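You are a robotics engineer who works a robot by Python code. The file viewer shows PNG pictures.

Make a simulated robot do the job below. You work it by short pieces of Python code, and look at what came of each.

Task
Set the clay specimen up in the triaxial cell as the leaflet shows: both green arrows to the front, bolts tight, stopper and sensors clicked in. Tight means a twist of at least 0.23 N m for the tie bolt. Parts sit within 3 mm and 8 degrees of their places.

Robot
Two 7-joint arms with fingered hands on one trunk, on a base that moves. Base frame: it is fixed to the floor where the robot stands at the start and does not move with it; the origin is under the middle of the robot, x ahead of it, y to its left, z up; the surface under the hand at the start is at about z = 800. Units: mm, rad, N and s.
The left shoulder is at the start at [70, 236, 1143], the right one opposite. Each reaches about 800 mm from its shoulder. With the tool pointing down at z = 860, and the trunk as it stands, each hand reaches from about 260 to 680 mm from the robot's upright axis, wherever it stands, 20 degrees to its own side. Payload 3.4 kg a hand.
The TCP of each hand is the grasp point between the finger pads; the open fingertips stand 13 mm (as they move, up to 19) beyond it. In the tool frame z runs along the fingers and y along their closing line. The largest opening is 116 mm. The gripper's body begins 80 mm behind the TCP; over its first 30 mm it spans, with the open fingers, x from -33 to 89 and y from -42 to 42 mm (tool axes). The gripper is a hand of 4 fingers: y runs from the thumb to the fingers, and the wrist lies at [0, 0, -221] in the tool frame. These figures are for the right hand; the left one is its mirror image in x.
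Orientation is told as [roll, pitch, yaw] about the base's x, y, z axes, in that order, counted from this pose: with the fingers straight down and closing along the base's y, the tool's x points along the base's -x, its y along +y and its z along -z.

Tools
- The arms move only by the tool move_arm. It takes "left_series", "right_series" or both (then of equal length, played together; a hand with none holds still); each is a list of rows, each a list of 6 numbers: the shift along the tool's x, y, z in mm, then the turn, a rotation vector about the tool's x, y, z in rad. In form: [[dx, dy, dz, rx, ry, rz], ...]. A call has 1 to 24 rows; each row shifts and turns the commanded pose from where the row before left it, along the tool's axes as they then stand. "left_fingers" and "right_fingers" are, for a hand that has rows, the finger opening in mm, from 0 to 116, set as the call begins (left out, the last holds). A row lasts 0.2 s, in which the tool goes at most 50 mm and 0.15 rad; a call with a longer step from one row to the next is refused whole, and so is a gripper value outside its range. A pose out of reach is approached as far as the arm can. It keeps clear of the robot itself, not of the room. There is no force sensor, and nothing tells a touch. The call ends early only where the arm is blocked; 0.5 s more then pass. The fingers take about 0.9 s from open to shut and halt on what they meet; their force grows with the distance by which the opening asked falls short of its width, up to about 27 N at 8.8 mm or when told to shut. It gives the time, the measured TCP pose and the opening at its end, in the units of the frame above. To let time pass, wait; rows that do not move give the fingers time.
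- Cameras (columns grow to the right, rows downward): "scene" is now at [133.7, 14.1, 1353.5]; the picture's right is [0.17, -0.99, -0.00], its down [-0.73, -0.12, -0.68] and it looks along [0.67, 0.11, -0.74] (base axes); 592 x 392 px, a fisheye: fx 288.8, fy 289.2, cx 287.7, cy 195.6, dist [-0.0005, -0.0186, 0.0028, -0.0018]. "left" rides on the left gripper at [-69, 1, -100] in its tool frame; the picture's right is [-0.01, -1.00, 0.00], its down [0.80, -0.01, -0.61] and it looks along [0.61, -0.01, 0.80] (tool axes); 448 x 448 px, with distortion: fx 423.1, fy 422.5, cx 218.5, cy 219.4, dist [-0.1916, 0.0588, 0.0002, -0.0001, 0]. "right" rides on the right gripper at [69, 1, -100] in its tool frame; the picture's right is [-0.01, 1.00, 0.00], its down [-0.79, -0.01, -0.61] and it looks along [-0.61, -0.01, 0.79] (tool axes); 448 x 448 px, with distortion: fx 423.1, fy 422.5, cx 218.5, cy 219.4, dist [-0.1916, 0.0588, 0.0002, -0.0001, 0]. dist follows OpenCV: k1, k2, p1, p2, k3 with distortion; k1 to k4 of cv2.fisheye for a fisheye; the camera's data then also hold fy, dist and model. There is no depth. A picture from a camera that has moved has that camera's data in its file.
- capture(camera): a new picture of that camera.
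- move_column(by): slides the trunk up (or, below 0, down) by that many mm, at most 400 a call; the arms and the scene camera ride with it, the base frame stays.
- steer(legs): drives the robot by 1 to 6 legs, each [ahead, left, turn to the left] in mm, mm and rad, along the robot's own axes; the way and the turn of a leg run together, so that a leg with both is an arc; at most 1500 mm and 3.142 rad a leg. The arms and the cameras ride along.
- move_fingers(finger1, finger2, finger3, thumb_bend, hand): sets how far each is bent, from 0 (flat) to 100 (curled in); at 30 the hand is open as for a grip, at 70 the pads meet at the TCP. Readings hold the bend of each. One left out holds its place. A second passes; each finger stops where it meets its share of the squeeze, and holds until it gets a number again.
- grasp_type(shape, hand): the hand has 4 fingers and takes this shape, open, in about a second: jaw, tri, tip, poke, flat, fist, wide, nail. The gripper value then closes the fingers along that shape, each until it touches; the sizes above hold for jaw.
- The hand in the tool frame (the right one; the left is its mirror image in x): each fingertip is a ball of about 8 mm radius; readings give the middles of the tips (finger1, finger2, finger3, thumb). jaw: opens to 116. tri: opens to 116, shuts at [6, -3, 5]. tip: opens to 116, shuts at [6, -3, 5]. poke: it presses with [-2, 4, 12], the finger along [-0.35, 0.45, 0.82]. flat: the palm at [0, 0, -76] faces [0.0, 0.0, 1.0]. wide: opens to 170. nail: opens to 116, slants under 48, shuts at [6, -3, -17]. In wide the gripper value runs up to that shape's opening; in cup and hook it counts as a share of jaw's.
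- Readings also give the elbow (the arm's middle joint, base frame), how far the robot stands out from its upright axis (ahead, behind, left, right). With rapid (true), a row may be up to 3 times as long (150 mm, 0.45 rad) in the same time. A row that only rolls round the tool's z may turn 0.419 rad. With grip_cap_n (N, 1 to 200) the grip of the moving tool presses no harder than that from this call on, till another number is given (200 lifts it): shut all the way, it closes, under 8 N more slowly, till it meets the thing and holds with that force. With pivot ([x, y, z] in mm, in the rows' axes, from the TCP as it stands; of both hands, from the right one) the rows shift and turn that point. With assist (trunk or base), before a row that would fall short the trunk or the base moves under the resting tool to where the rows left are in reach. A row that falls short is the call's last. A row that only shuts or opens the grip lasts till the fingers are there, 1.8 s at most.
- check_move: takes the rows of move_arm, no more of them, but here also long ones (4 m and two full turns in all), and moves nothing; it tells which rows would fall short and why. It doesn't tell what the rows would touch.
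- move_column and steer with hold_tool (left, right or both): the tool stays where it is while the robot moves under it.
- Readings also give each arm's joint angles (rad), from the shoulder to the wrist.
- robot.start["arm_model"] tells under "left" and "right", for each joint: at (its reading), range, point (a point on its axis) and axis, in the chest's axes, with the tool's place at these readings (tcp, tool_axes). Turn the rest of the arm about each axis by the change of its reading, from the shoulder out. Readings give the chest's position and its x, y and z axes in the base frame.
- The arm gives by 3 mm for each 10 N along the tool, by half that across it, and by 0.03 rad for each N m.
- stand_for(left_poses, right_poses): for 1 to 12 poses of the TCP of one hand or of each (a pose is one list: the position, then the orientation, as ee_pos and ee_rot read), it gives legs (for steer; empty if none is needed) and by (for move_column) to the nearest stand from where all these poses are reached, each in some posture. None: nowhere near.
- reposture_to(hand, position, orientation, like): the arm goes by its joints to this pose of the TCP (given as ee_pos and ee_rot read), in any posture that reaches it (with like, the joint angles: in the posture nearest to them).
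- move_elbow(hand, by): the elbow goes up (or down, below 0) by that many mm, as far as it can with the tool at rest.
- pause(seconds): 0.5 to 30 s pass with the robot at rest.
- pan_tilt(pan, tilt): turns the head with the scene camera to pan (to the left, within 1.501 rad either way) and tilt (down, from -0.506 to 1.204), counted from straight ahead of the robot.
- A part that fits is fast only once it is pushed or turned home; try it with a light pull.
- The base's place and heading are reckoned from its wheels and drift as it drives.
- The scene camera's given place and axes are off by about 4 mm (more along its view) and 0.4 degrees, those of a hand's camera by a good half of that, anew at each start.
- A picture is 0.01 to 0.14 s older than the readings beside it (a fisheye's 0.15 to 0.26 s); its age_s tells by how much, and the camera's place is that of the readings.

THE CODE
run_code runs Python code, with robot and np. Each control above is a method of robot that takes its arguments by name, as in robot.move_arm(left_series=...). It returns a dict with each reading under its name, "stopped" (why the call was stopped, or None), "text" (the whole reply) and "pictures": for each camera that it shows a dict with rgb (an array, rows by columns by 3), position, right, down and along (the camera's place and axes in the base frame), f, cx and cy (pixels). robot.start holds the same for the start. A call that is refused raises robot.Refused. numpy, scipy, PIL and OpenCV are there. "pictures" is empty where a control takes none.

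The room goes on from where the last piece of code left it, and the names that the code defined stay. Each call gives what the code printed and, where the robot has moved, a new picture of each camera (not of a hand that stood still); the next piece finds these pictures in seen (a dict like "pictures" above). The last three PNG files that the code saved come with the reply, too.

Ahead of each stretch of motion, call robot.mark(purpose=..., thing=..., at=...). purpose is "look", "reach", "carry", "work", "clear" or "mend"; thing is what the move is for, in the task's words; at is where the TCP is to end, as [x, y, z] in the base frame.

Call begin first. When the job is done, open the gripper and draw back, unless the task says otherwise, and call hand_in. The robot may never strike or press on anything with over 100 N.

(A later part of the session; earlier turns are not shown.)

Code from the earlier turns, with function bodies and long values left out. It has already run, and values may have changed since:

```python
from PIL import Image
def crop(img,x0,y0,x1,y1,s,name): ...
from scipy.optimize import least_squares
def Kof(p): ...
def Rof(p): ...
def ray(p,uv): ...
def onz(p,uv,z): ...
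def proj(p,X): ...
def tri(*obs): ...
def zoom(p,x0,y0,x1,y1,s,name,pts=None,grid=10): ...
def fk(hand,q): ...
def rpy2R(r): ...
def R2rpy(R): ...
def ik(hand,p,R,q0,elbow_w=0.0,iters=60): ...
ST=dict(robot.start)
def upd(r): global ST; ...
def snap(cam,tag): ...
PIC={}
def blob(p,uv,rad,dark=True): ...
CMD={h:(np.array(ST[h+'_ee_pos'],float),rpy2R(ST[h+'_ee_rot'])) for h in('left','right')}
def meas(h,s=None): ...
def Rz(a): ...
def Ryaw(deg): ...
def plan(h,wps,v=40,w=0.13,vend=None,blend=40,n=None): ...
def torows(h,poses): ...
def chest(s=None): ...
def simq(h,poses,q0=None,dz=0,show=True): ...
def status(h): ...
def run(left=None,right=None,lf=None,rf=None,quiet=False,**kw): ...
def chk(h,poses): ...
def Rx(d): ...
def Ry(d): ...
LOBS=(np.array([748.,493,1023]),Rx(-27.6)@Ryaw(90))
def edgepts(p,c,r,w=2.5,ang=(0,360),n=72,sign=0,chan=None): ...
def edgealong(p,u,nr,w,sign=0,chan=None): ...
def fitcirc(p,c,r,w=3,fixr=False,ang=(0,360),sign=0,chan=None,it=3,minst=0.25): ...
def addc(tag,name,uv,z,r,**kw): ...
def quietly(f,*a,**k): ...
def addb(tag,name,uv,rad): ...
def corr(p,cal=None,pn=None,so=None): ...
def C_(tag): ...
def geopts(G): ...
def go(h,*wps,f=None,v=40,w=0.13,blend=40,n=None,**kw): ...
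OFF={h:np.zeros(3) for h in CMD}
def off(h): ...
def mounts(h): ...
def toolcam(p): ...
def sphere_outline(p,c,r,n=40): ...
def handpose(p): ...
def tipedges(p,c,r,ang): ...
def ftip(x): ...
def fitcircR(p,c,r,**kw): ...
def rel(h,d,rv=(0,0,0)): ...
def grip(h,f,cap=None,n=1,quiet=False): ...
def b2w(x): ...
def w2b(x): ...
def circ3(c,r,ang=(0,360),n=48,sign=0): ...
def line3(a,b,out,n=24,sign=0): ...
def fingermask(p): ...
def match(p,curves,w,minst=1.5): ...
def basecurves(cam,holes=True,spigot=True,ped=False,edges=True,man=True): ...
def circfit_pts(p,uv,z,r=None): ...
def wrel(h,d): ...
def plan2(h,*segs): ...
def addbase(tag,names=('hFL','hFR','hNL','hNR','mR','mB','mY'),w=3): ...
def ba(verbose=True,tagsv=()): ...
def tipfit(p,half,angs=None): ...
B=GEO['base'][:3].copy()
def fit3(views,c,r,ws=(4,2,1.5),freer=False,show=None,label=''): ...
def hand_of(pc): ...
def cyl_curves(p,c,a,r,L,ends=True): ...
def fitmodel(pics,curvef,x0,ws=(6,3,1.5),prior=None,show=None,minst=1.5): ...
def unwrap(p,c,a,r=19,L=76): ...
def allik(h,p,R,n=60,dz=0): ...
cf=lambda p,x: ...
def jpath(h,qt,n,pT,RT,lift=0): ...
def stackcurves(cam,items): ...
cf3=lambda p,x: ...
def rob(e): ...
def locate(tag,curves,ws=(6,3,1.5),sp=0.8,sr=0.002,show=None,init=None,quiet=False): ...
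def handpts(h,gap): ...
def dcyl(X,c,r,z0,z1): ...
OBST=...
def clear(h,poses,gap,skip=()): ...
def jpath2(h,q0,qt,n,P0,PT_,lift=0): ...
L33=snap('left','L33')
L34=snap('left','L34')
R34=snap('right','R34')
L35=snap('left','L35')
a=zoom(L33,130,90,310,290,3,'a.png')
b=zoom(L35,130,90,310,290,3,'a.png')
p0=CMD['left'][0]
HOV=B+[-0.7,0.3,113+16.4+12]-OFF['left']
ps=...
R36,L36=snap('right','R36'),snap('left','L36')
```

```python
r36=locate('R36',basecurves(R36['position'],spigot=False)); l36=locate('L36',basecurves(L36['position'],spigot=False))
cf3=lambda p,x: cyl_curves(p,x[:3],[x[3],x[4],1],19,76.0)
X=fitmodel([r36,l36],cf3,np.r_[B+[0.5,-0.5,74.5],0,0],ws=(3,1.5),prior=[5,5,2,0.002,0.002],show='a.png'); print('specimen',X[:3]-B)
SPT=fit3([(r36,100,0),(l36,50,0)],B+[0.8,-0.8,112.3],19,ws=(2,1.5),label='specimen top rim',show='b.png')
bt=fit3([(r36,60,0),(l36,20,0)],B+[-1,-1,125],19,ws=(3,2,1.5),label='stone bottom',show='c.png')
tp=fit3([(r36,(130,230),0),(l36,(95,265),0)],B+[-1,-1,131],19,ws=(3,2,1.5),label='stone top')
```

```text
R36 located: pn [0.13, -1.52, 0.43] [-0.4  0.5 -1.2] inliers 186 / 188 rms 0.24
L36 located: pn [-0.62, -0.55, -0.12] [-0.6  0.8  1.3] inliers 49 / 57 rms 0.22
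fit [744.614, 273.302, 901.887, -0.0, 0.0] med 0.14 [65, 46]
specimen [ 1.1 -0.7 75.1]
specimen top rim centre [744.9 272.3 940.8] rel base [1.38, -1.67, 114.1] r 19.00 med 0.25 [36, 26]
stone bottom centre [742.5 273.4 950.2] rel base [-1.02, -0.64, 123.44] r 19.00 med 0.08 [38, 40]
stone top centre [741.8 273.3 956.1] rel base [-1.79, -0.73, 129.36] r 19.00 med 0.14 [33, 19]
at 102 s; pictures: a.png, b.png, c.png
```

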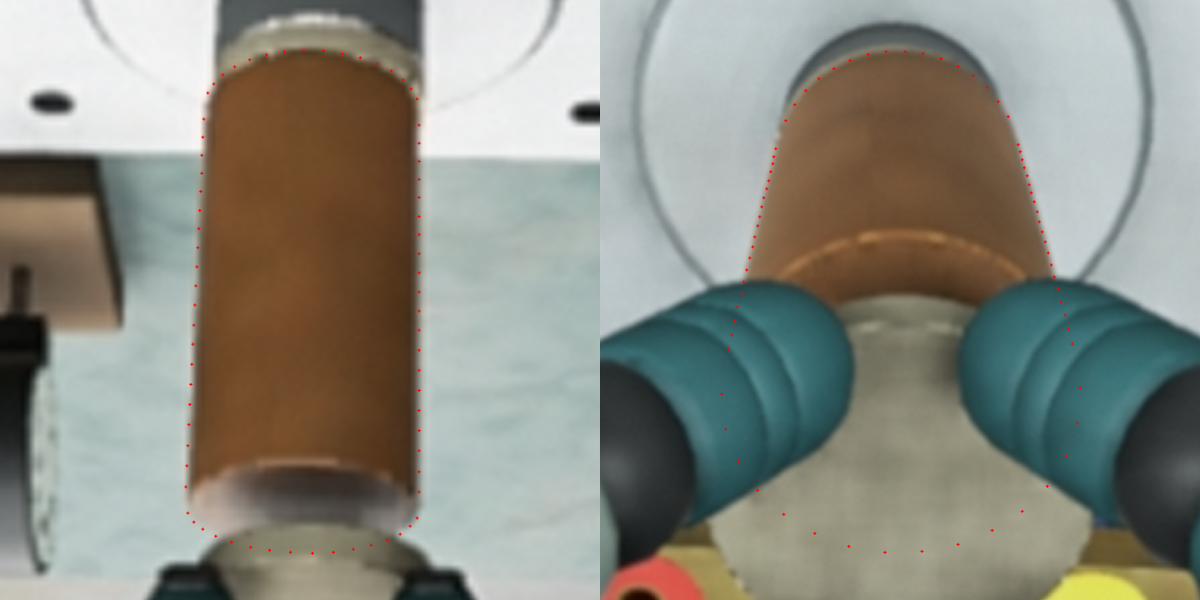

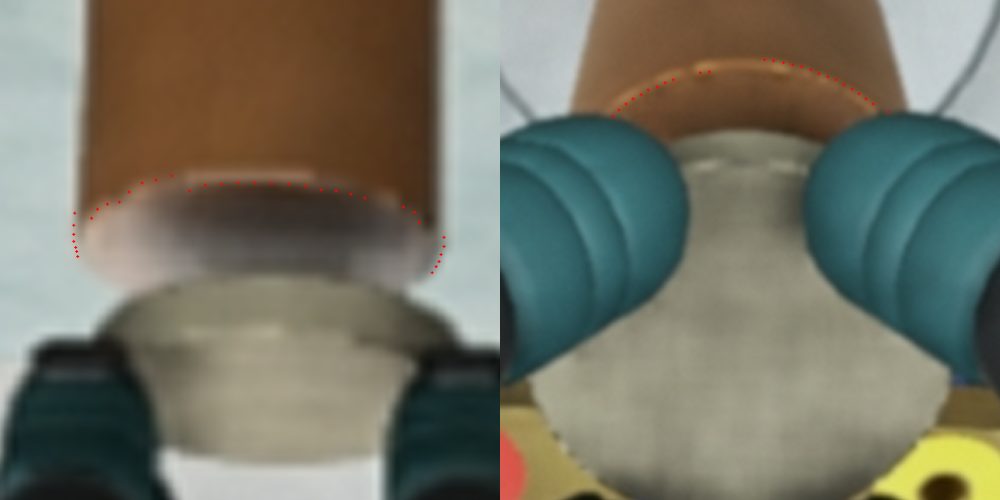

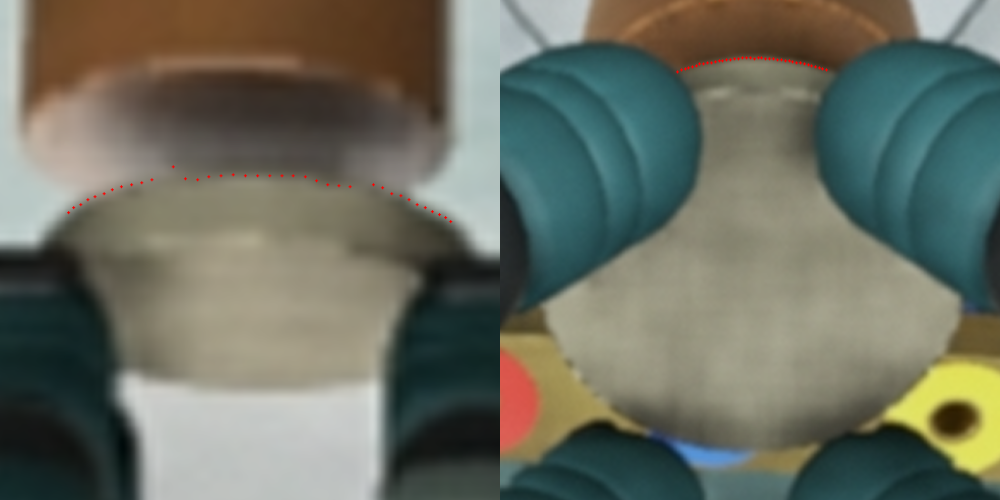

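```python
run(left=[wrel('left',[1.2,0.3,-3.5]),wrel('left',[1.8,0.4,-7]),wrel('left',[1.8,0.4,-8.6])],quiet=True)
R37=snap('right','R37')
robot.mark(purpose='clear',thing='porous stone',at=[744,274,990])
grip('left',46,quiet=True)
R38,L38=snap('right','R38'),snap('left','L38')
a=zoom(R37,150,190,240,290,6,'a.png'); b=zoom(R38,150,190,240,290,6,'a.png'); Image.fromarray(np.hstack([a,b])).save('a.png')
```

```text
at 104 s; pictures: scene, left, a.png
```

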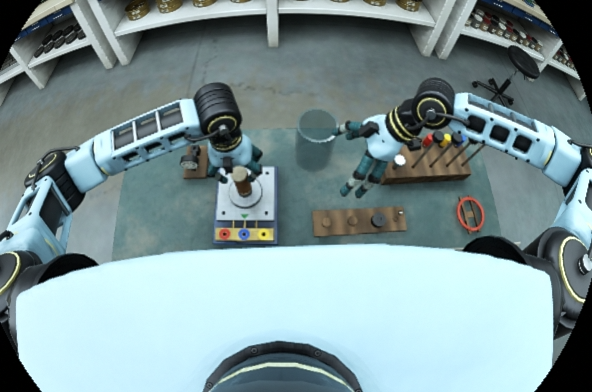

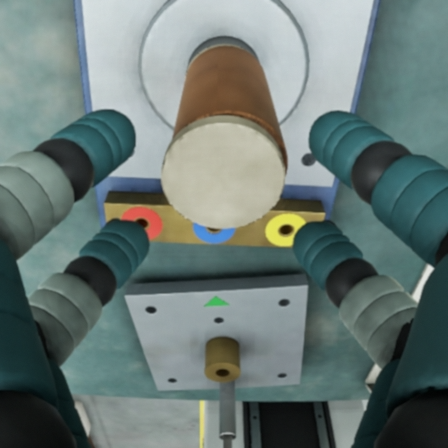

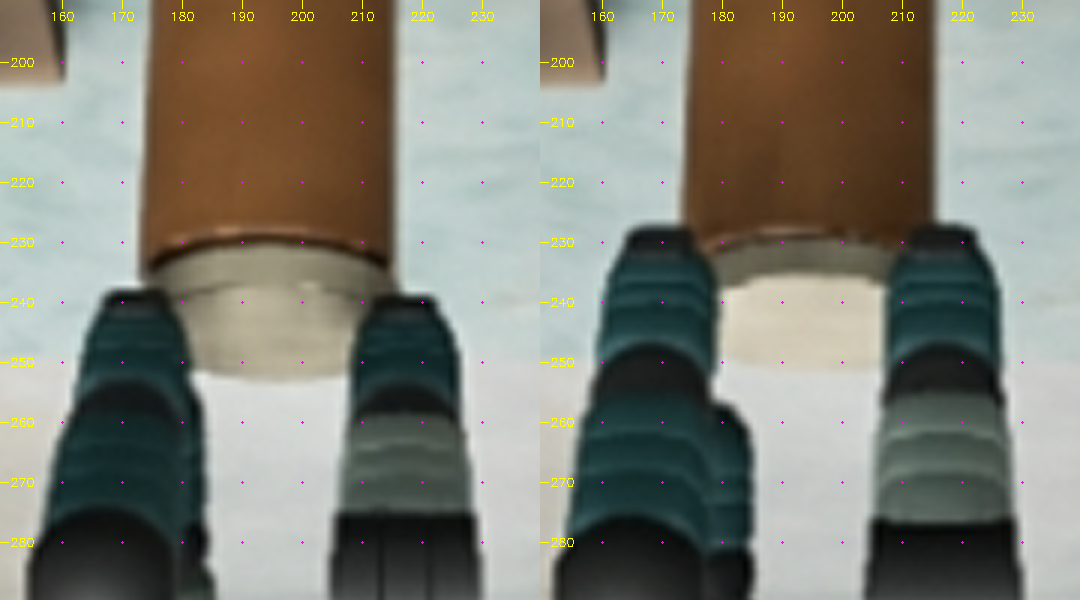

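```python
r38=locate('R38',basecurves(R38['position'],spigot=False)); l38=locate('L38',basecurves(L38['position'],spigot=False))
X=fitmodel([r38,l38],cf3,np.r_[B+[1,-0.7,75],0,0],ws=(3,1.5),prior=[5,5,2,0.002,0.002]); print('specimen',X[:3]-B)
S2T=fit3([(r38,180,0),(l38,180,0)],B+[0,0,119],19,ws=(4,2,1.5),label='stone top',show='a.png')
print('cap',tri((C_('R0'),[285,93.8]),(C_('R1'),[267.6,49.3]),(C_('L4'),[161,253.3]),(C_('S3'),[379.2,219.6])))
print('ball',tri((C_('R0'),[225,101.8]),(C_('R1'),[223,56.3]),(C_('L4'),[173.5,261]),(C_('S3'),[400.5,214.3])))
zoom(PIC['L12'],90,350,180,448,9,'b.png'); zoom(PIC['L13'],90,350,180,448,9,'c.png')
```

```text
R38 located: pn [0.14, -1.53, 0.44] [-0.4  0.5 -1.2] inliers 185 / 188 rms 0.23
L38 located: pn [0.53, -0.74, 0.88] [-1.  -0.9  1.1] inliers 63 / 74 rms 0.23
fit [744.322, 273.53, 902.092, -0.0, 0.003] med 0.15 [59, 55]
specimen [ 0.8 -0.5 75.4]
stone top centre [743.4 275.2 945.8] rel base [-0.11, 1.24, 119.08] r 19.00 med 0.18 [30, 40]
cap (array([650. , -73.5, 824.8]), [0.5, 0.3, 0.5, 0.5])
ball (array([ 663.9, -143. ,  813.6]), [0.2, 0.2, 0.9, 0.6])
at 104 s; pictures: a.png, b.png, c.png
```

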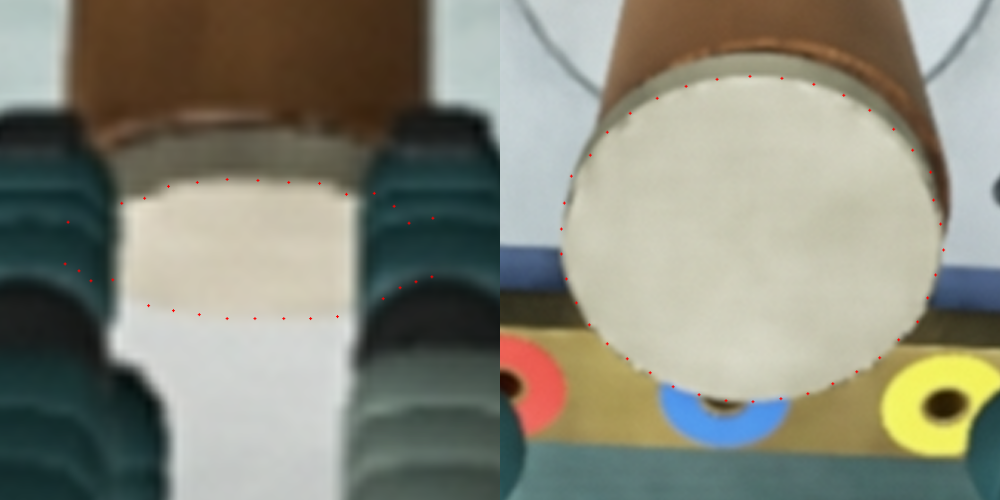

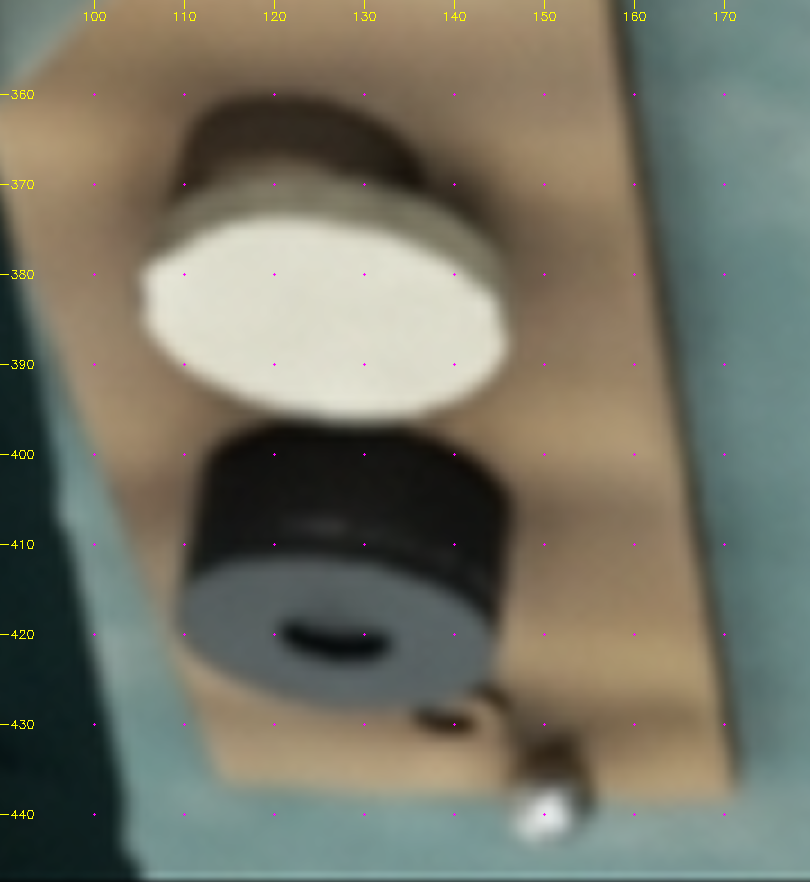

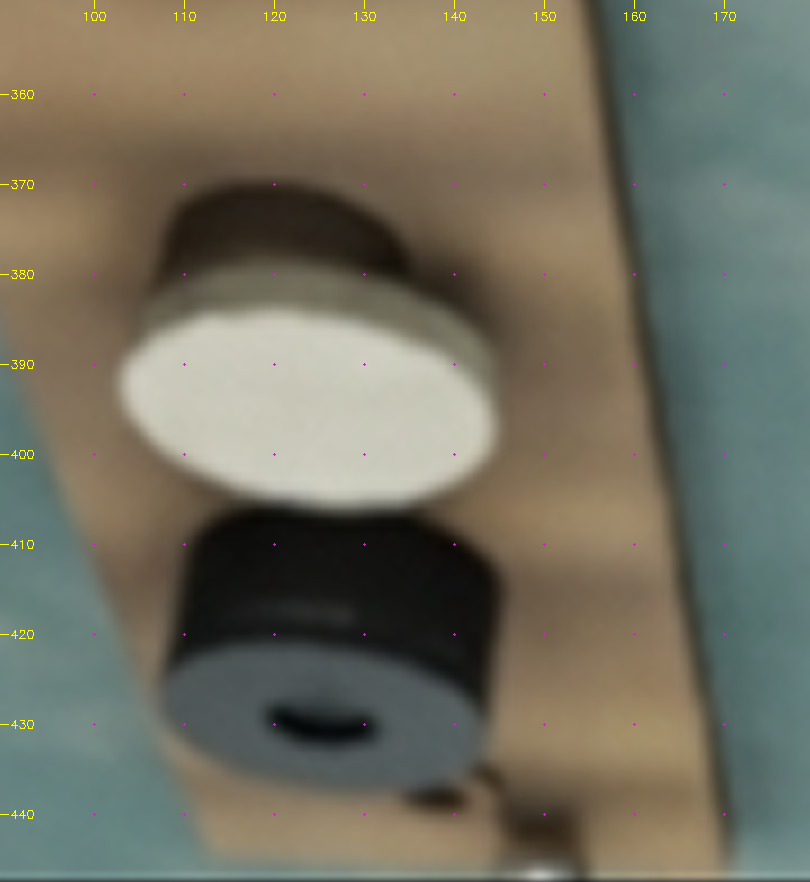

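```python
LEAF=[np.array(a,float) for a in ([532,104,1078],[507,-303,1080],[381,106,800],[367,-308,800])]
def dseg(X,a,b):
    t=np.clip((X-a)@(b-a)/((b-a)@(b-a)),0,1); return np.linalg.norm(X-(a+t[:,None]*(b-a)),axis=1)
_u,_v=np.meshgrid(np.linspace(0,1,30),np.linspace(0,1,24))
LP_=((LEAF[0]*(1-_u[...,None])+LEAF[1]*_u[...,None])*(1-_v[...,None])+(LEAF[2]*(1-_u[...,None])+LEAF[3]*_u[...,None])*_v[...,None]).reshape(-1,3)
LP_=np.vstack([LP_]+[np.linspace(LEAF[0]*(1-s)+LEAF[1]*s,np.array([575,95,800])*(1-s)+np.array([555,-315,800])*s,20) for s in np.linspace(0,1,30)])
def armclear(h,poses,gap=60,q0=None,dz=0):
    c,C=chest(); c=c+[0,0,dz]; S=simq(h,poses,q0=q0,dz=dz,show=False); best=(1e9,); Pn,rad=handpts(h,gap)
    for i,((q,e,el),(p,R)) in enumerate(zip(S,poses)):
        pts=c+fk(h,q)[2]@C.T
        d=[dseg(LP_,pts[1],pts[3]).min()-62,dseg(LP_,pts[3],pts[5]).min()-55,(np.linalg.norm((p+Pn@R.T)[:,None]-LP_[None],axis=2).min(1)-rad).min()]
        if min(d)<best[0]: best=(round(min(d)),['upper arm','forearm','hand'][int(np.argmin(d))],i)
    print(h,'leaflet clearance',best,'max ik err',round(max(s[1] for s in S),3),'end q',S[-1][0].round(2).tolist(),'elbow',S[-1][2].round()); return best[0]
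OBST['stack']=(B,20,800,946)
CAP=np.array([650,-73.5,824.8]); OFF['right']=np.array([-3.0,-2.3,1.0])
p0=CMD['left'][0]
pl=plan2('left',([p0+[0,0,22]],dict(v=14)),([p0+[0,10,60],LOBS],dict(v=36,w=0.14,blend=25)))
pr=plan2('right',([(CAP+[8,10,110],Ryaw(90)),CAP+[0,0,32]-OFF['right']],dict(n=len(pl),blend=30)))
clear('left',pl,46); clear('right',pr,80); assert armclear('right',pr)>25
robot.mark(purpose='reach',thing='top cap',at=[650,-74,822])
run(left=pl,right=pr,rf=56)
R39,L39=snap('right','R39'),snap('left','L39')
q=toolcam(R39); c2,e,E=fitcircR(q,onz(q,[217,150],32),19.0,sign=0,w=6); print('cap in tool',c2,e,len(E))
zoom(R39,140,70,300,220,6,'a.png',pts=E)
```

```text
clearance {'stack': (12, 0)}
clearance {'tube': (48, 1), 'table': (42, 16)}
right leaflet clearance (35, 'hand', 16) max ik err 0.0 end q [1.07, 1.12, -1.98, 2.05, -2.27, 0.97, 1.19] elbow [ 544. -286. 1264.]
left t 108.2 pos [ 745.8  494.8 1023.8] rpy [-0.001, 0.478, 1.569] off [-2.2  1.8  0.8] [0.004, -0.001, -0.001] gap 46.3 
   q [0.583, 1.489, -0.929, 1.922, -1.276, 1.105, 0.26] elbow [470.3, 692.9, 1315.6] chest [361.7, 189.2, 1342.5] 
   tips [[-19.1, 31.1, 5.3], [18.9, 30.8, 4.6], [18.9, -31.2, 5.2], [-19.6, -31.1, 4.4]] [54.0, 54.0, 54.0, 54.0] 
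right t 108.2 pos [650.2 -73.1 856.1] rpy [0.001, -0.001, 1.569] off [-2.8 -1.9  0.3] [0.001, 0.001, -0.002] gap 56.3 
   q [1.018, 1.15, -1.929, 2.065, -2.283, 0.979, 1.176] elbow [536.4, -289.0, 1263.4] chest [361.7, 189.2, 1342.5] 
   tips [[18.4, 37.0, 5.0], [-19.3, 37.8, 4.8], [-18.6, -35.3, 4.8], [19.6, -36.1, 4.3]] [51.0, 50.0, 51.0, 51.0] 
cap in tool [-0.  -0.4 30.5] 0.029663345479891134 72
at 108 s; pictures: scene, right, left, a.png
```

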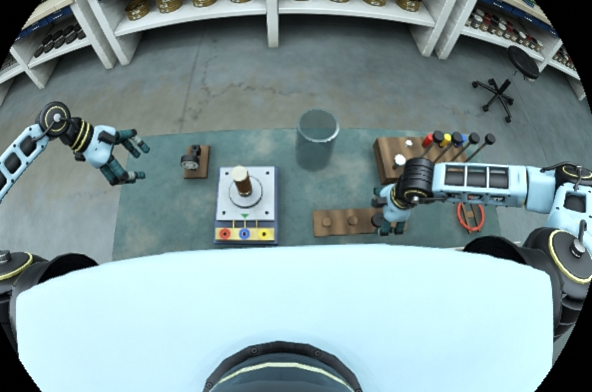

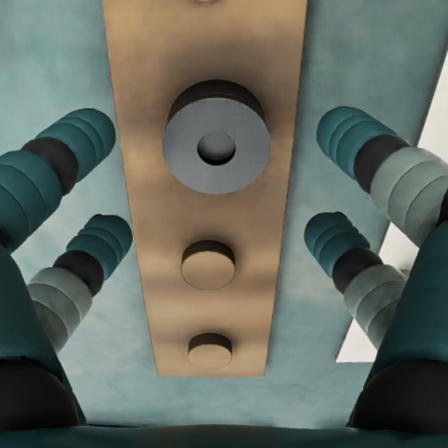

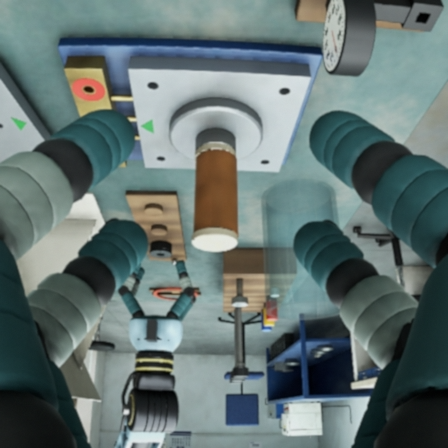

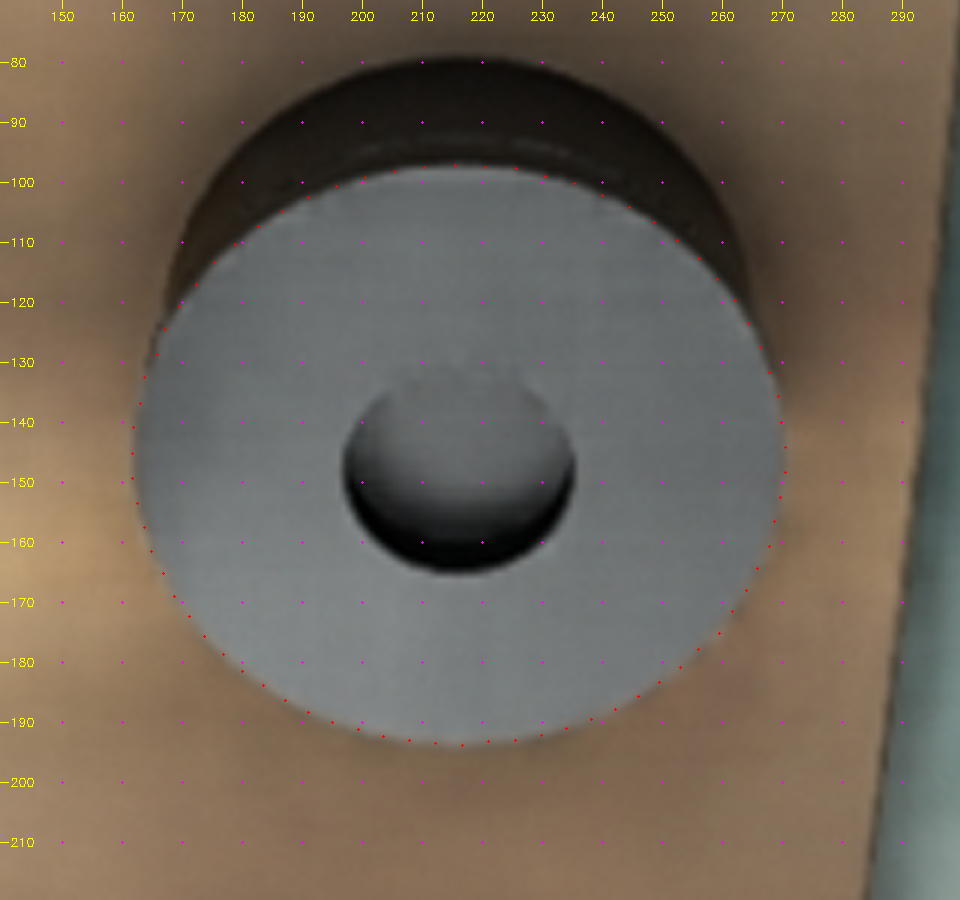

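```python
for z in (48,49,50,51): print(z,fitcirc(q,[c2[0],c2[1],z],19.0,w=2.5,fixr=True,ang=(-50,50),sign=1,it=1)[:3:2])
run(right=[rel('right',[0.6,-0.1,14]),rel('right',[0.6,-0.1,27]),rel('right',[0.6,-0.1,34.2])],left=[CMD['left']],lf=116,quiet=True)
grip('right',0,cap=3)
assert 13<ST['right_finger_gap']<24
p0=CMD['right'][0]; CCAP=p0.copy()
HOV=np.r_[B[:2]-OFF['right'][:2],p0[2]+(945.8-806)+12]
ps=plan2('right',([p0+[0,0,14]],dict(v=8)),([p0+[0,5,120],np.r_[HOV[:2]-[25,90],1005],HOV+[0,0,30],HOV],dict(v=36,blend=24)))
clear('right',ps,18); armclear('right',ps,18)
robot.mark(purpose='carry',thing='top cap',at=[744,274,962])
run(right=ps)
R40,L40=snap('right','R40'),snap('left','L40')
zoom(L40,170,210,260,310,9,'a.png')
```

```text
48 (array([ 0.2, -0.3, 48. ]), 0.023124321536231562)
49 (array([-0.1, -0.3, 49. ]), 0.02084722613251344)
50 (array([-0.4, -0.3, 50. ]), 0.018303928728986563)
51 (array([-0.7, -0.3, 51. ]), 0.02651201023116201)
right t 111.3 pos [650.6 -73.2 822.5] rpy [0.001, 0.0, 1.569] off [-2.5 -1.4  0.9] [0.0, 0.001, -0.002] gap 15.9 
   q [0.99, 1.075, -1.976, 1.953, -2.314, 0.901, 1.203] elbow [548.1, -276.4, 1248.4] chest [360.7, 189.0, 1341.9] 
   tips [[18.8, 17.1, 5.1], [-18.5, 18.4, 4.3], [-18.9, -17.5, 5.0], [19.7, -14.0, 4.9]] [64.0, 63.0, 64.0, 65.0] 
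clearance {'stack': (13, 17), 'table': (12, 0)}
right leaflet clearance (40, 'hand', 0) max ik err 0.0 end q [1.23, -0.02, -1.68, 1.39, -1.89, 1.42, 1.45] elbow [ 682.  -17. 1250.]
right t 116.1 pos [744.2 274.  973.7] rpy [0.001, 0.0, 1.569] off [-2.4 -2.3  0.3] [0.0, 0.001, -0.002] gap 16.5 
   q [1.236, 0.002, -1.674, 1.436, -1.894, 1.428, 1.47] elbow [684.0, -21.7, 1248.6] chest [360.6, 191.0, 1341.1] 
   tips [[18.1, 16.6, 4.1], [-18.2, 17.2, 5.5], [-18.9, -17.5, 5.0], [19.7, -14.0, 4.9]] [64.0, 64.0, 64.0, 65.0]
at 116 s; pictures: scene, right, left, a.png
```

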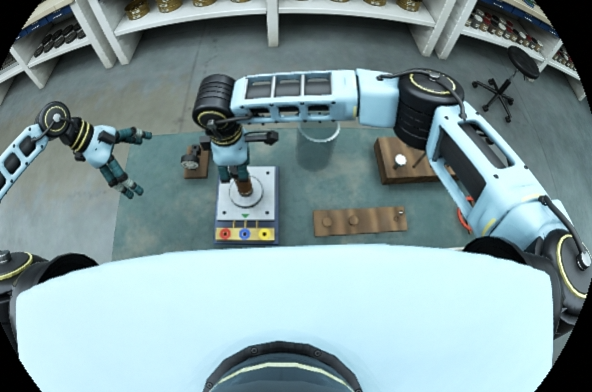

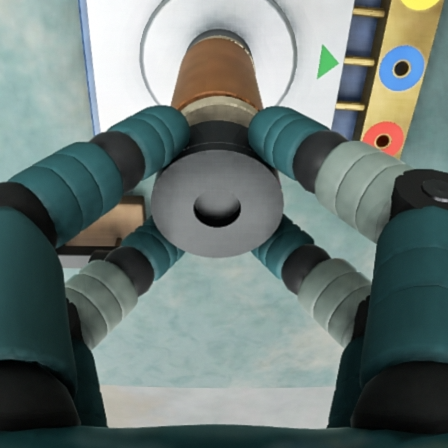

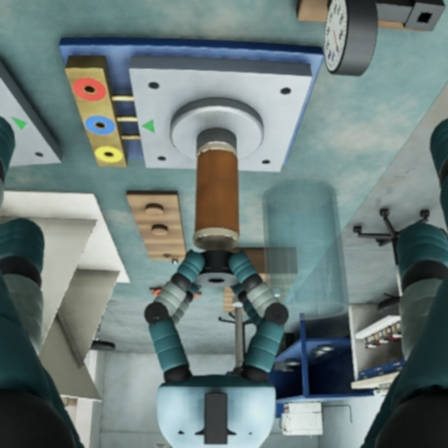

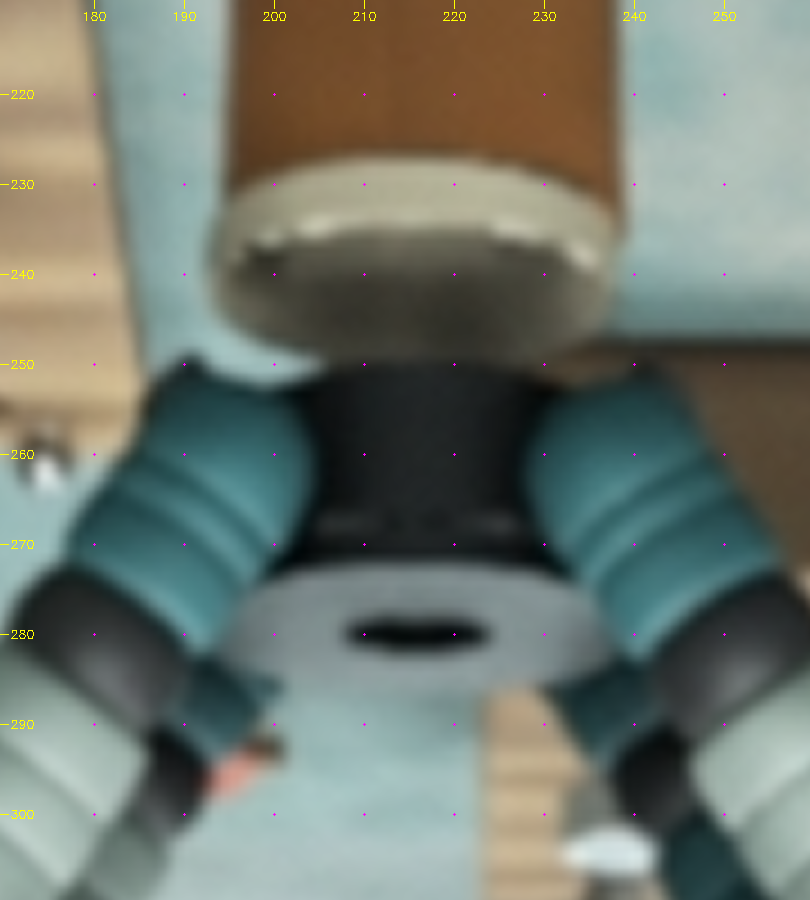

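```python
r40=locate('R40',basecurves(R40['position'],spigot=False)); l40=locate('L40',basecurves(L40['position'],spigot=False))
tp=fit3([(r40,180,0),(l40,180,0)],B+[0,0,150.5],19,ws=(5,2,1.5),label='cap top',show='a.png')
rc=fit3([(r40,(100,260),1),(l40,180,1)],tp,6.8,ws=(2,1.5),freer=True,label='recess')
bt=fit3([(r40,25,0),(l40,40,0)],tp-[0,0,19],19,ws=(4,2,1.5),label='cap bottom',show='b.png')
s2=fit3([(r40,40,0),(l40,70,1 )],B+[0,1,113.5],19,ws=(2,1.5),label='stone bottom')
print(onz(l40,[215.5,249.7],bt[2])-B, [ (z,(onz(l40,[215.5,249.7],B[2]+z)-tp)[1].round(1)) for z in (130,131,132,133)],[ (z,(onz(l40,[215.5,235],B[2]+z)-B)[1].round(1)) for z in (118,119,120)])
```

```text
R40 located: pn [0.69, 0.29, 1.05] [ 0.7 -1.3 -1. ] inliers 39 / 51 rms 0.20
L40 located: pn [0.16, -0.43, -0.46] [ 1.6 -0.9 -0.4] inliers 187 / 187 rms 0.19
cap top centre [744.1 274.8 978.5] rel base [0.54, 0.79, 151.73] r 19.00 med 0.22 [38, 29]
recess centre [744.1 275.1 978.3] rel base [0.56, 1.05, 151.52] r 6.66 med 0.18 [40, 40]
cap bottom centre [744.1 274.9 959.5] rel base [0.55, 0.86, 132.77] r 19.00 med 0.12 [40, 40]
stone bottom centre [743.4 275.2 938.4] rel base [-0.17, 1.16, 111.66] r 19.00 med 0.09 [40, 2]
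[  0.1  19.9 132.8] [(130, np.float64(11.9)), (131, np.float64(14.5)), (132, np.float64(17.1)), (133, np.float64(19.7))] [(118, np.float64(14.3)), (119, np.float64(16.6)), (120, np.float64(18.9))]
at 116 s; pictures: a.png, b.png
```

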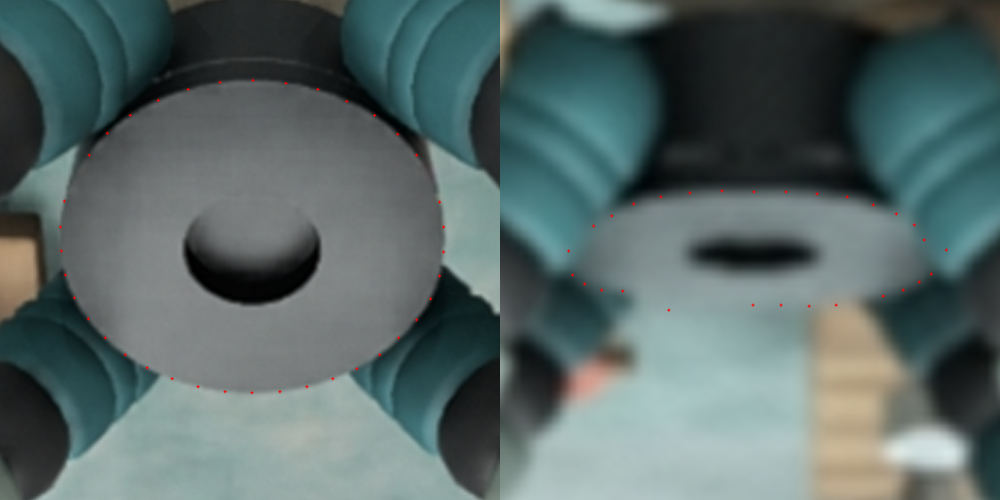

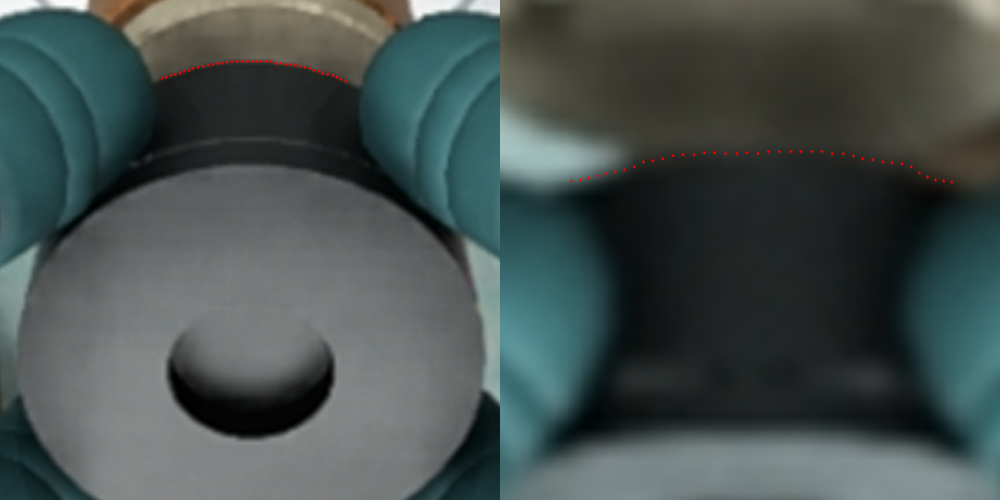

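```python
run(right=[wrel('right',[-0.4,-0.4,-5]),wrel('right',[-0.5,-0.5,-10]),wrel('right',[-0.5,-0.5,-12.4])],quiet=True)
L41=snap('left','L41'); CCAP2=CMD['right'][0].copy()
robot.mark(purpose='clear',thing='top cap',at=[744,274,1000])
grip('right',46,cap=1,quiet=True)
R42,L42=snap('right','R42'),snap('left','L42')
a=zoom(L41,170,200,260,300,6,'a.png'); b=zoom(L42,170,200,260,300,6,'a.png'); Image.fromarray(np.hstack([a,b])).save('a.png')
r42=locate('R42',basecurves(R42['position'],spigot=False)); l42=locate('L42',basecurves(L42['position'],spigot=False))
CAPT=fit3([(r42,180,0),(l42,180,0)],B+[0,0.3,138.3],19,ws=(5,2,1.5),label='cap top')
REC=fit3([(r42,(100,260),1),(l42,180,1)],CAPT,6.7,ws=(2,1.5),label='recess')
```

```text
R42 located: pn [-0.45, -0.25, 0.57] [0.3 0.7 0.1] inliers 50 / 66 rms 0.21
L42 located: pn [0.17, -0.46, -0.45] [ 1.7 -0.9 -0.3] inliers 187 / 187 rms 0.19
cap top centre [744.2 274.5 965.3] rel base [0.62, 0.46, 138.56] r 19.00 med 0.19 [39, 39]
recess centre [744.2 274.5 965.3] rel base [0.61, 0.45, 138.54] r 6.70 med 0.12 [40, 37]
at 118 s; pictures: scene, right, a.png
```

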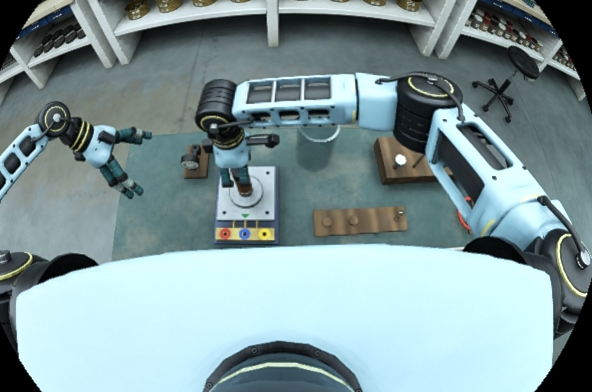

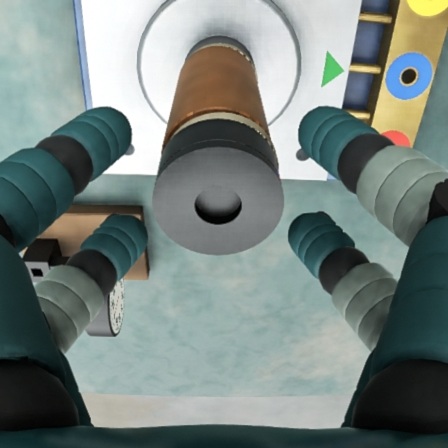

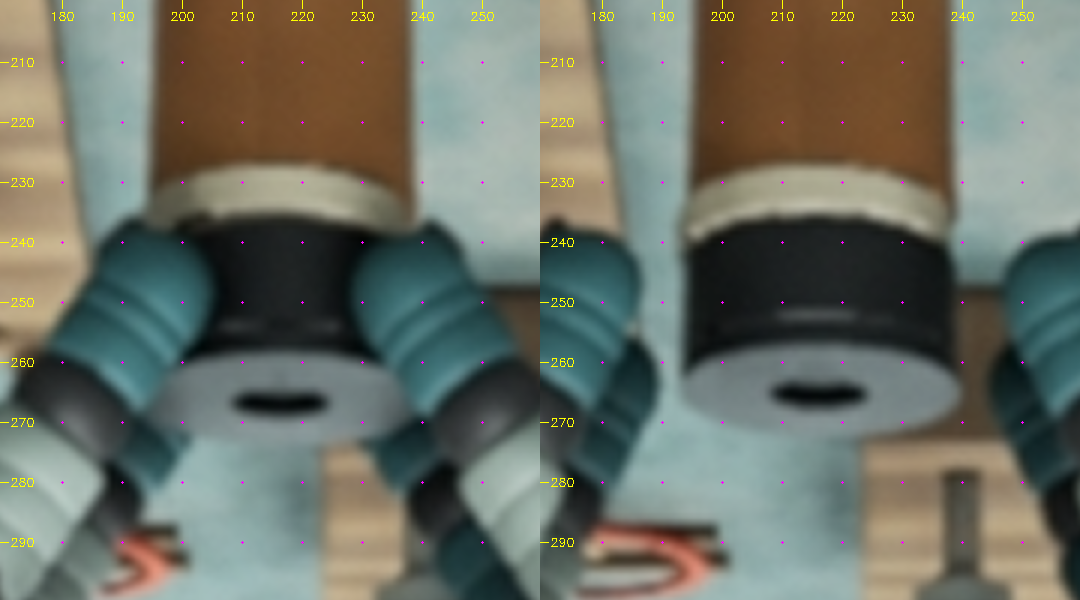

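```python
OBST['stack']=(B,20,800,966); OBST['rack']=((825,-170),75,800,852); OBST['bolts']=((788,-200),17,800,1018); OBST['bolts2']=((790,-258),17,800,1018); OBST['bolts3']=((791,-317),17,800,1018); OBST['bolts4']=((792,-375),17,800,1018)
BALL=np.array([664,-143,812.]); RB=Ryaw(135); 
HB=BALL-RB@[19,0,0]+[0,0,4.5+2.5+28]-OFF['right']
p0=CMD['right'][0]
ps=plan2('right',([p0+[0,0,24]],dict(v=14)),([p0+[0,-15,55],(np.array([680,-60,930.]),Ryaw(125)),(HB+[0,0,40],RB),HB],dict(v=42,blend=24)))
print(len(ps)); clear('right',ps,36); armclear('right',ps,36); chk('right',ps)
```

```text
16
clearance {'stack': (0, 0), 'tube': (39, 7), 'table': (32, 15), 'bolts': (48, 15)}
right leaflet clearance (48, 'hand', 15) max ik err 0.0 end q [1.12, 1.24, -2.06, 1.98, -2.19, 0.84, 0.22] elbow [ 519. -297. 1282.]
check: every row is in reach
right fingertips at the last pose, as now bent (base frame): [[643.0, -165.0, 843.0], [616.0, -138.0, 843.0], [660.0, -94.0, 843.0], [687.0, -121.0, 843.0]]
at 118 s; pictures: scene
```

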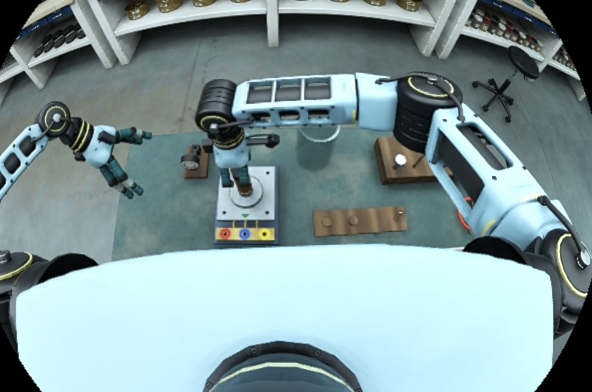

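```python
robot.mark(purpose='reach',thing='ball',at=[650,-130,819])
run(right=ps)
R43,L43=snap('right','R43'),snap('left','L43')
zoom(R43,150,40,290,180,7,'a.png'); zoom(L43,140,230,220,310,10,'b.png')
```

```text
right t 122.8 pos [ 651.3 -129.8  847.1] rpy [-0.001, -0.003, 2.351] off [-2.3 -2.5  1.1] [0.003, 0.001, -0.005] gap 46.0 
   q [1.115, 1.257, -2.049, 1.995, -2.204, 0.848, 0.23] elbow [517.4, -302.7, 1282.2] chest [360.1, 189.0, 1342.0] 
   tips [[18.7, 30.9, 4.9], [-18.7, 30.8, 4.8], [-18.1, -31.3, 5.0], [19.1, -31.5, 5.2]] [54.0, 54.0, 54.0, 54.0]
at 123 s; pictures: scene, right, a.png, b.png
```

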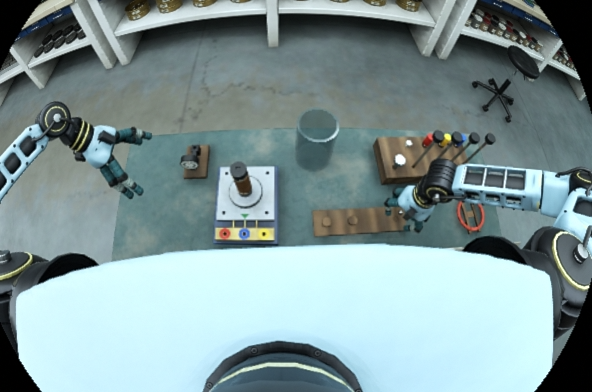

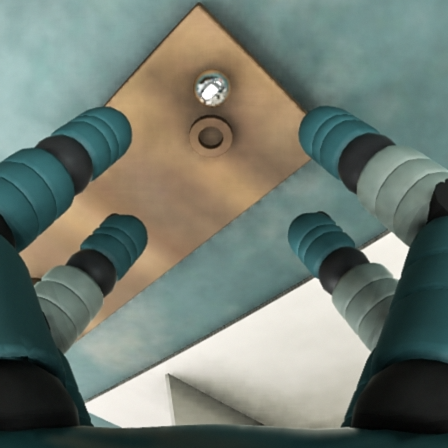

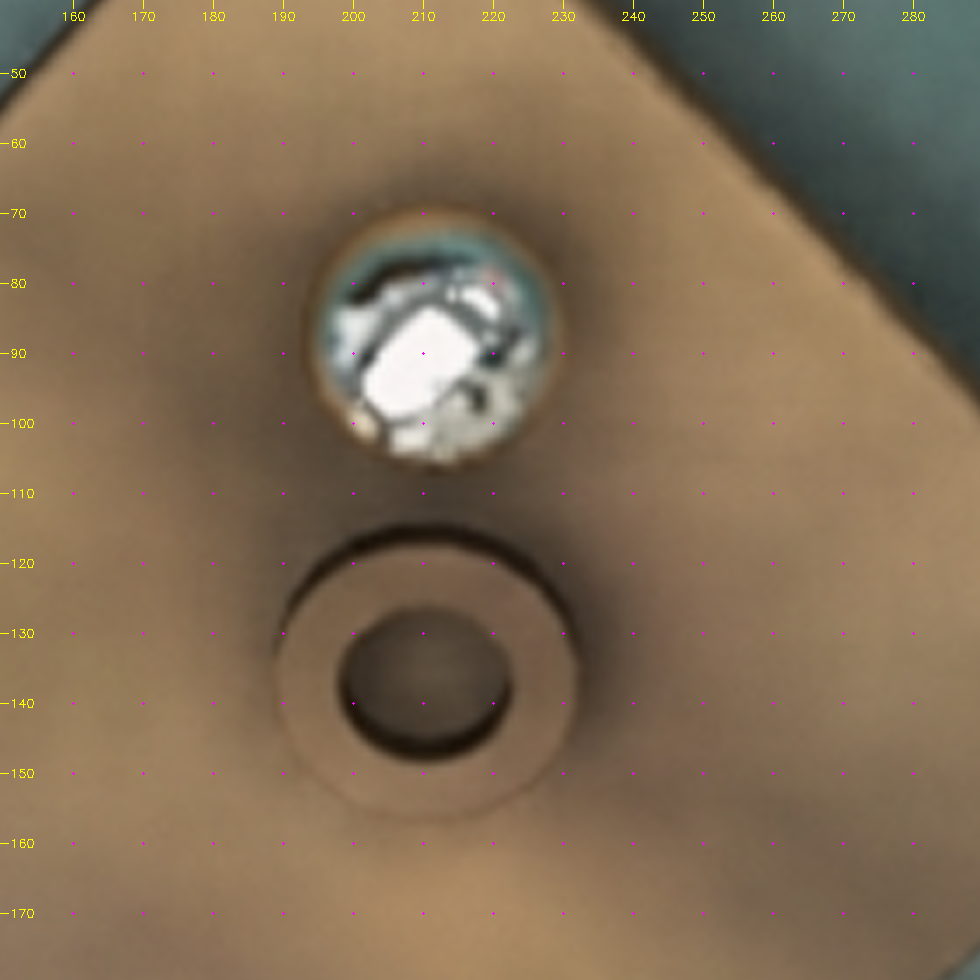

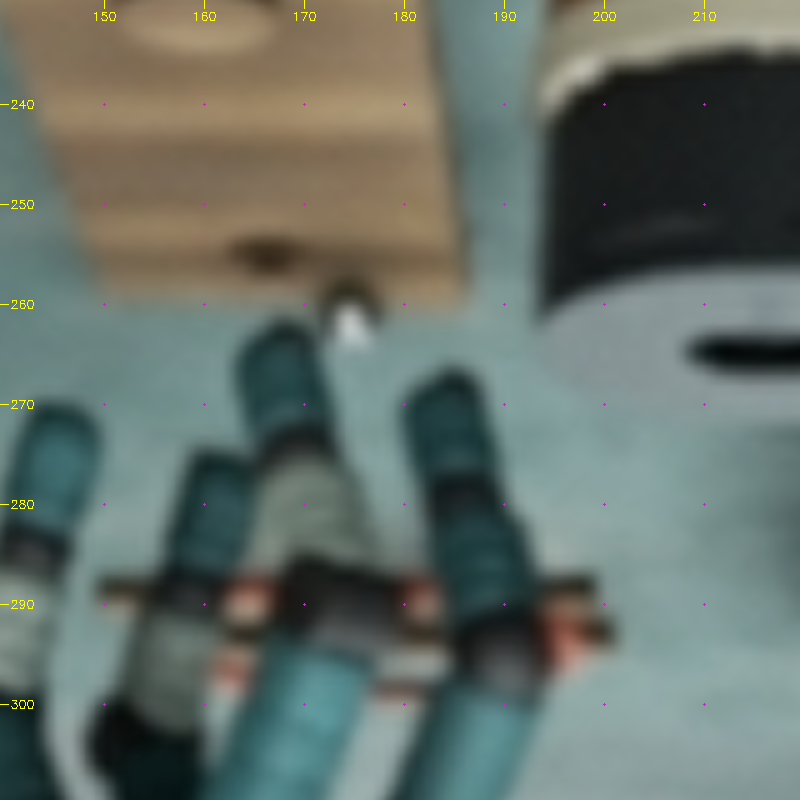

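```python
def ballfit(q,uvs,r):
    d=ray(q,uvs); s=least_squares(lambda c:np.linalg.norm(np.cross(d,c-q['position']),axis=1)-r,q['position']+d.mean(0)*140); return s.x
q=toolcam(R43); uvs=[[211.5,69.3],[193.2,87.5],[229.6,87],[211,106.2],[198.3,74.5],[224.6,74.4],[198.4,100.4],[224.2,100.2]]
for r_ in (5.5,6,6.35): print(r_,ballfit(q,uvs,r_))
hp,hR=hand_of(C_('R43')); print(hp, 'board in tool', hp[2]-806.3)
print('seat',[ (z,fitcirc(q,onz(q,[210.5,137],z),8,w=3,sign=0)[:2]) for z in (38,39)])
print(tri((C_('R43'),[211.3,87.6]),(C_('R0'),[225,101.8]),(C_('L43'),[174.5,261.2]),(C_('S3'),[400.5,214.3])))
print('board corner',tri((C_('R43'),[200,3]),(C_('L43'),[187,260.3]),(C_('R0'),[212.5,118.3])))
tipfit(R43,31)
```

```text
5.5 [25.3 -1.5 22. ]
6 [21.3 -1.7 33.2]
6.35 [18.5 -1.8 41.1]
[ 651.4 -128.8  848.7] board in tool 42.375441508628455
seat [(38, (array([ 0.8, -2.4, 38. ]), np.float64(7.74344070146056))), (39, (array([ 0.3, -2.4, 39. ]), np.float64(7.798891885880512)))]
(array([ 666.1, -142.9,  812.2]), [1.4, 1.8, 3.3, 2.2])
board corner (array([ 689.3, -158.5,  805.5]), [1.5, 2.2, 0.8])
R43 tips: shift [46.92, 0.16, -72.09] half [9.99, 6.02, 2.5] 1.29
at 123 s; pictures: none, as the robot has not moved
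```

```python
run(right=[rel('right',[2.2,-1.5,10]),rel('right',[2.2,-1.5,19]),rel('right',[2.2,-1.5,24]),rel('right',[2.2,-1.5,26.7])],rf=26,grip_cap_n=10)
R44=snap('right','R44'); q=toolcam(R44)
pts=np.vstack([sphere_outline(q,t,7.7) for t in ST['right_fingertips']])
zoom(R44,130,80,310,280,5,'a.png',pts=pts)
```

```text
right t 123.9 pos [ 655.2 -128.9  822.4] rpy [-0.001, -0.003, 2.351] off [-1.  -1.1  3.1] [0.003, 0.001, -0.005] gap 24.7 
   q [1.061, 1.187, -2.051, 1.899, -2.218, 0.789, 0.246] elbow [526.3, -291.6, 1270.0] chest [360.2, 189.1, 1342.0] 
   tips [[19.2, 20.2, 3.9], [-19.4, 20.2, 5.2], [-19.3, -20.4, 4.2], [18.5, -19.2, 5.3]] [62.0, 62.0, 62.0, 62.0]
at 124 s; pictures: scene, right, a.png
```

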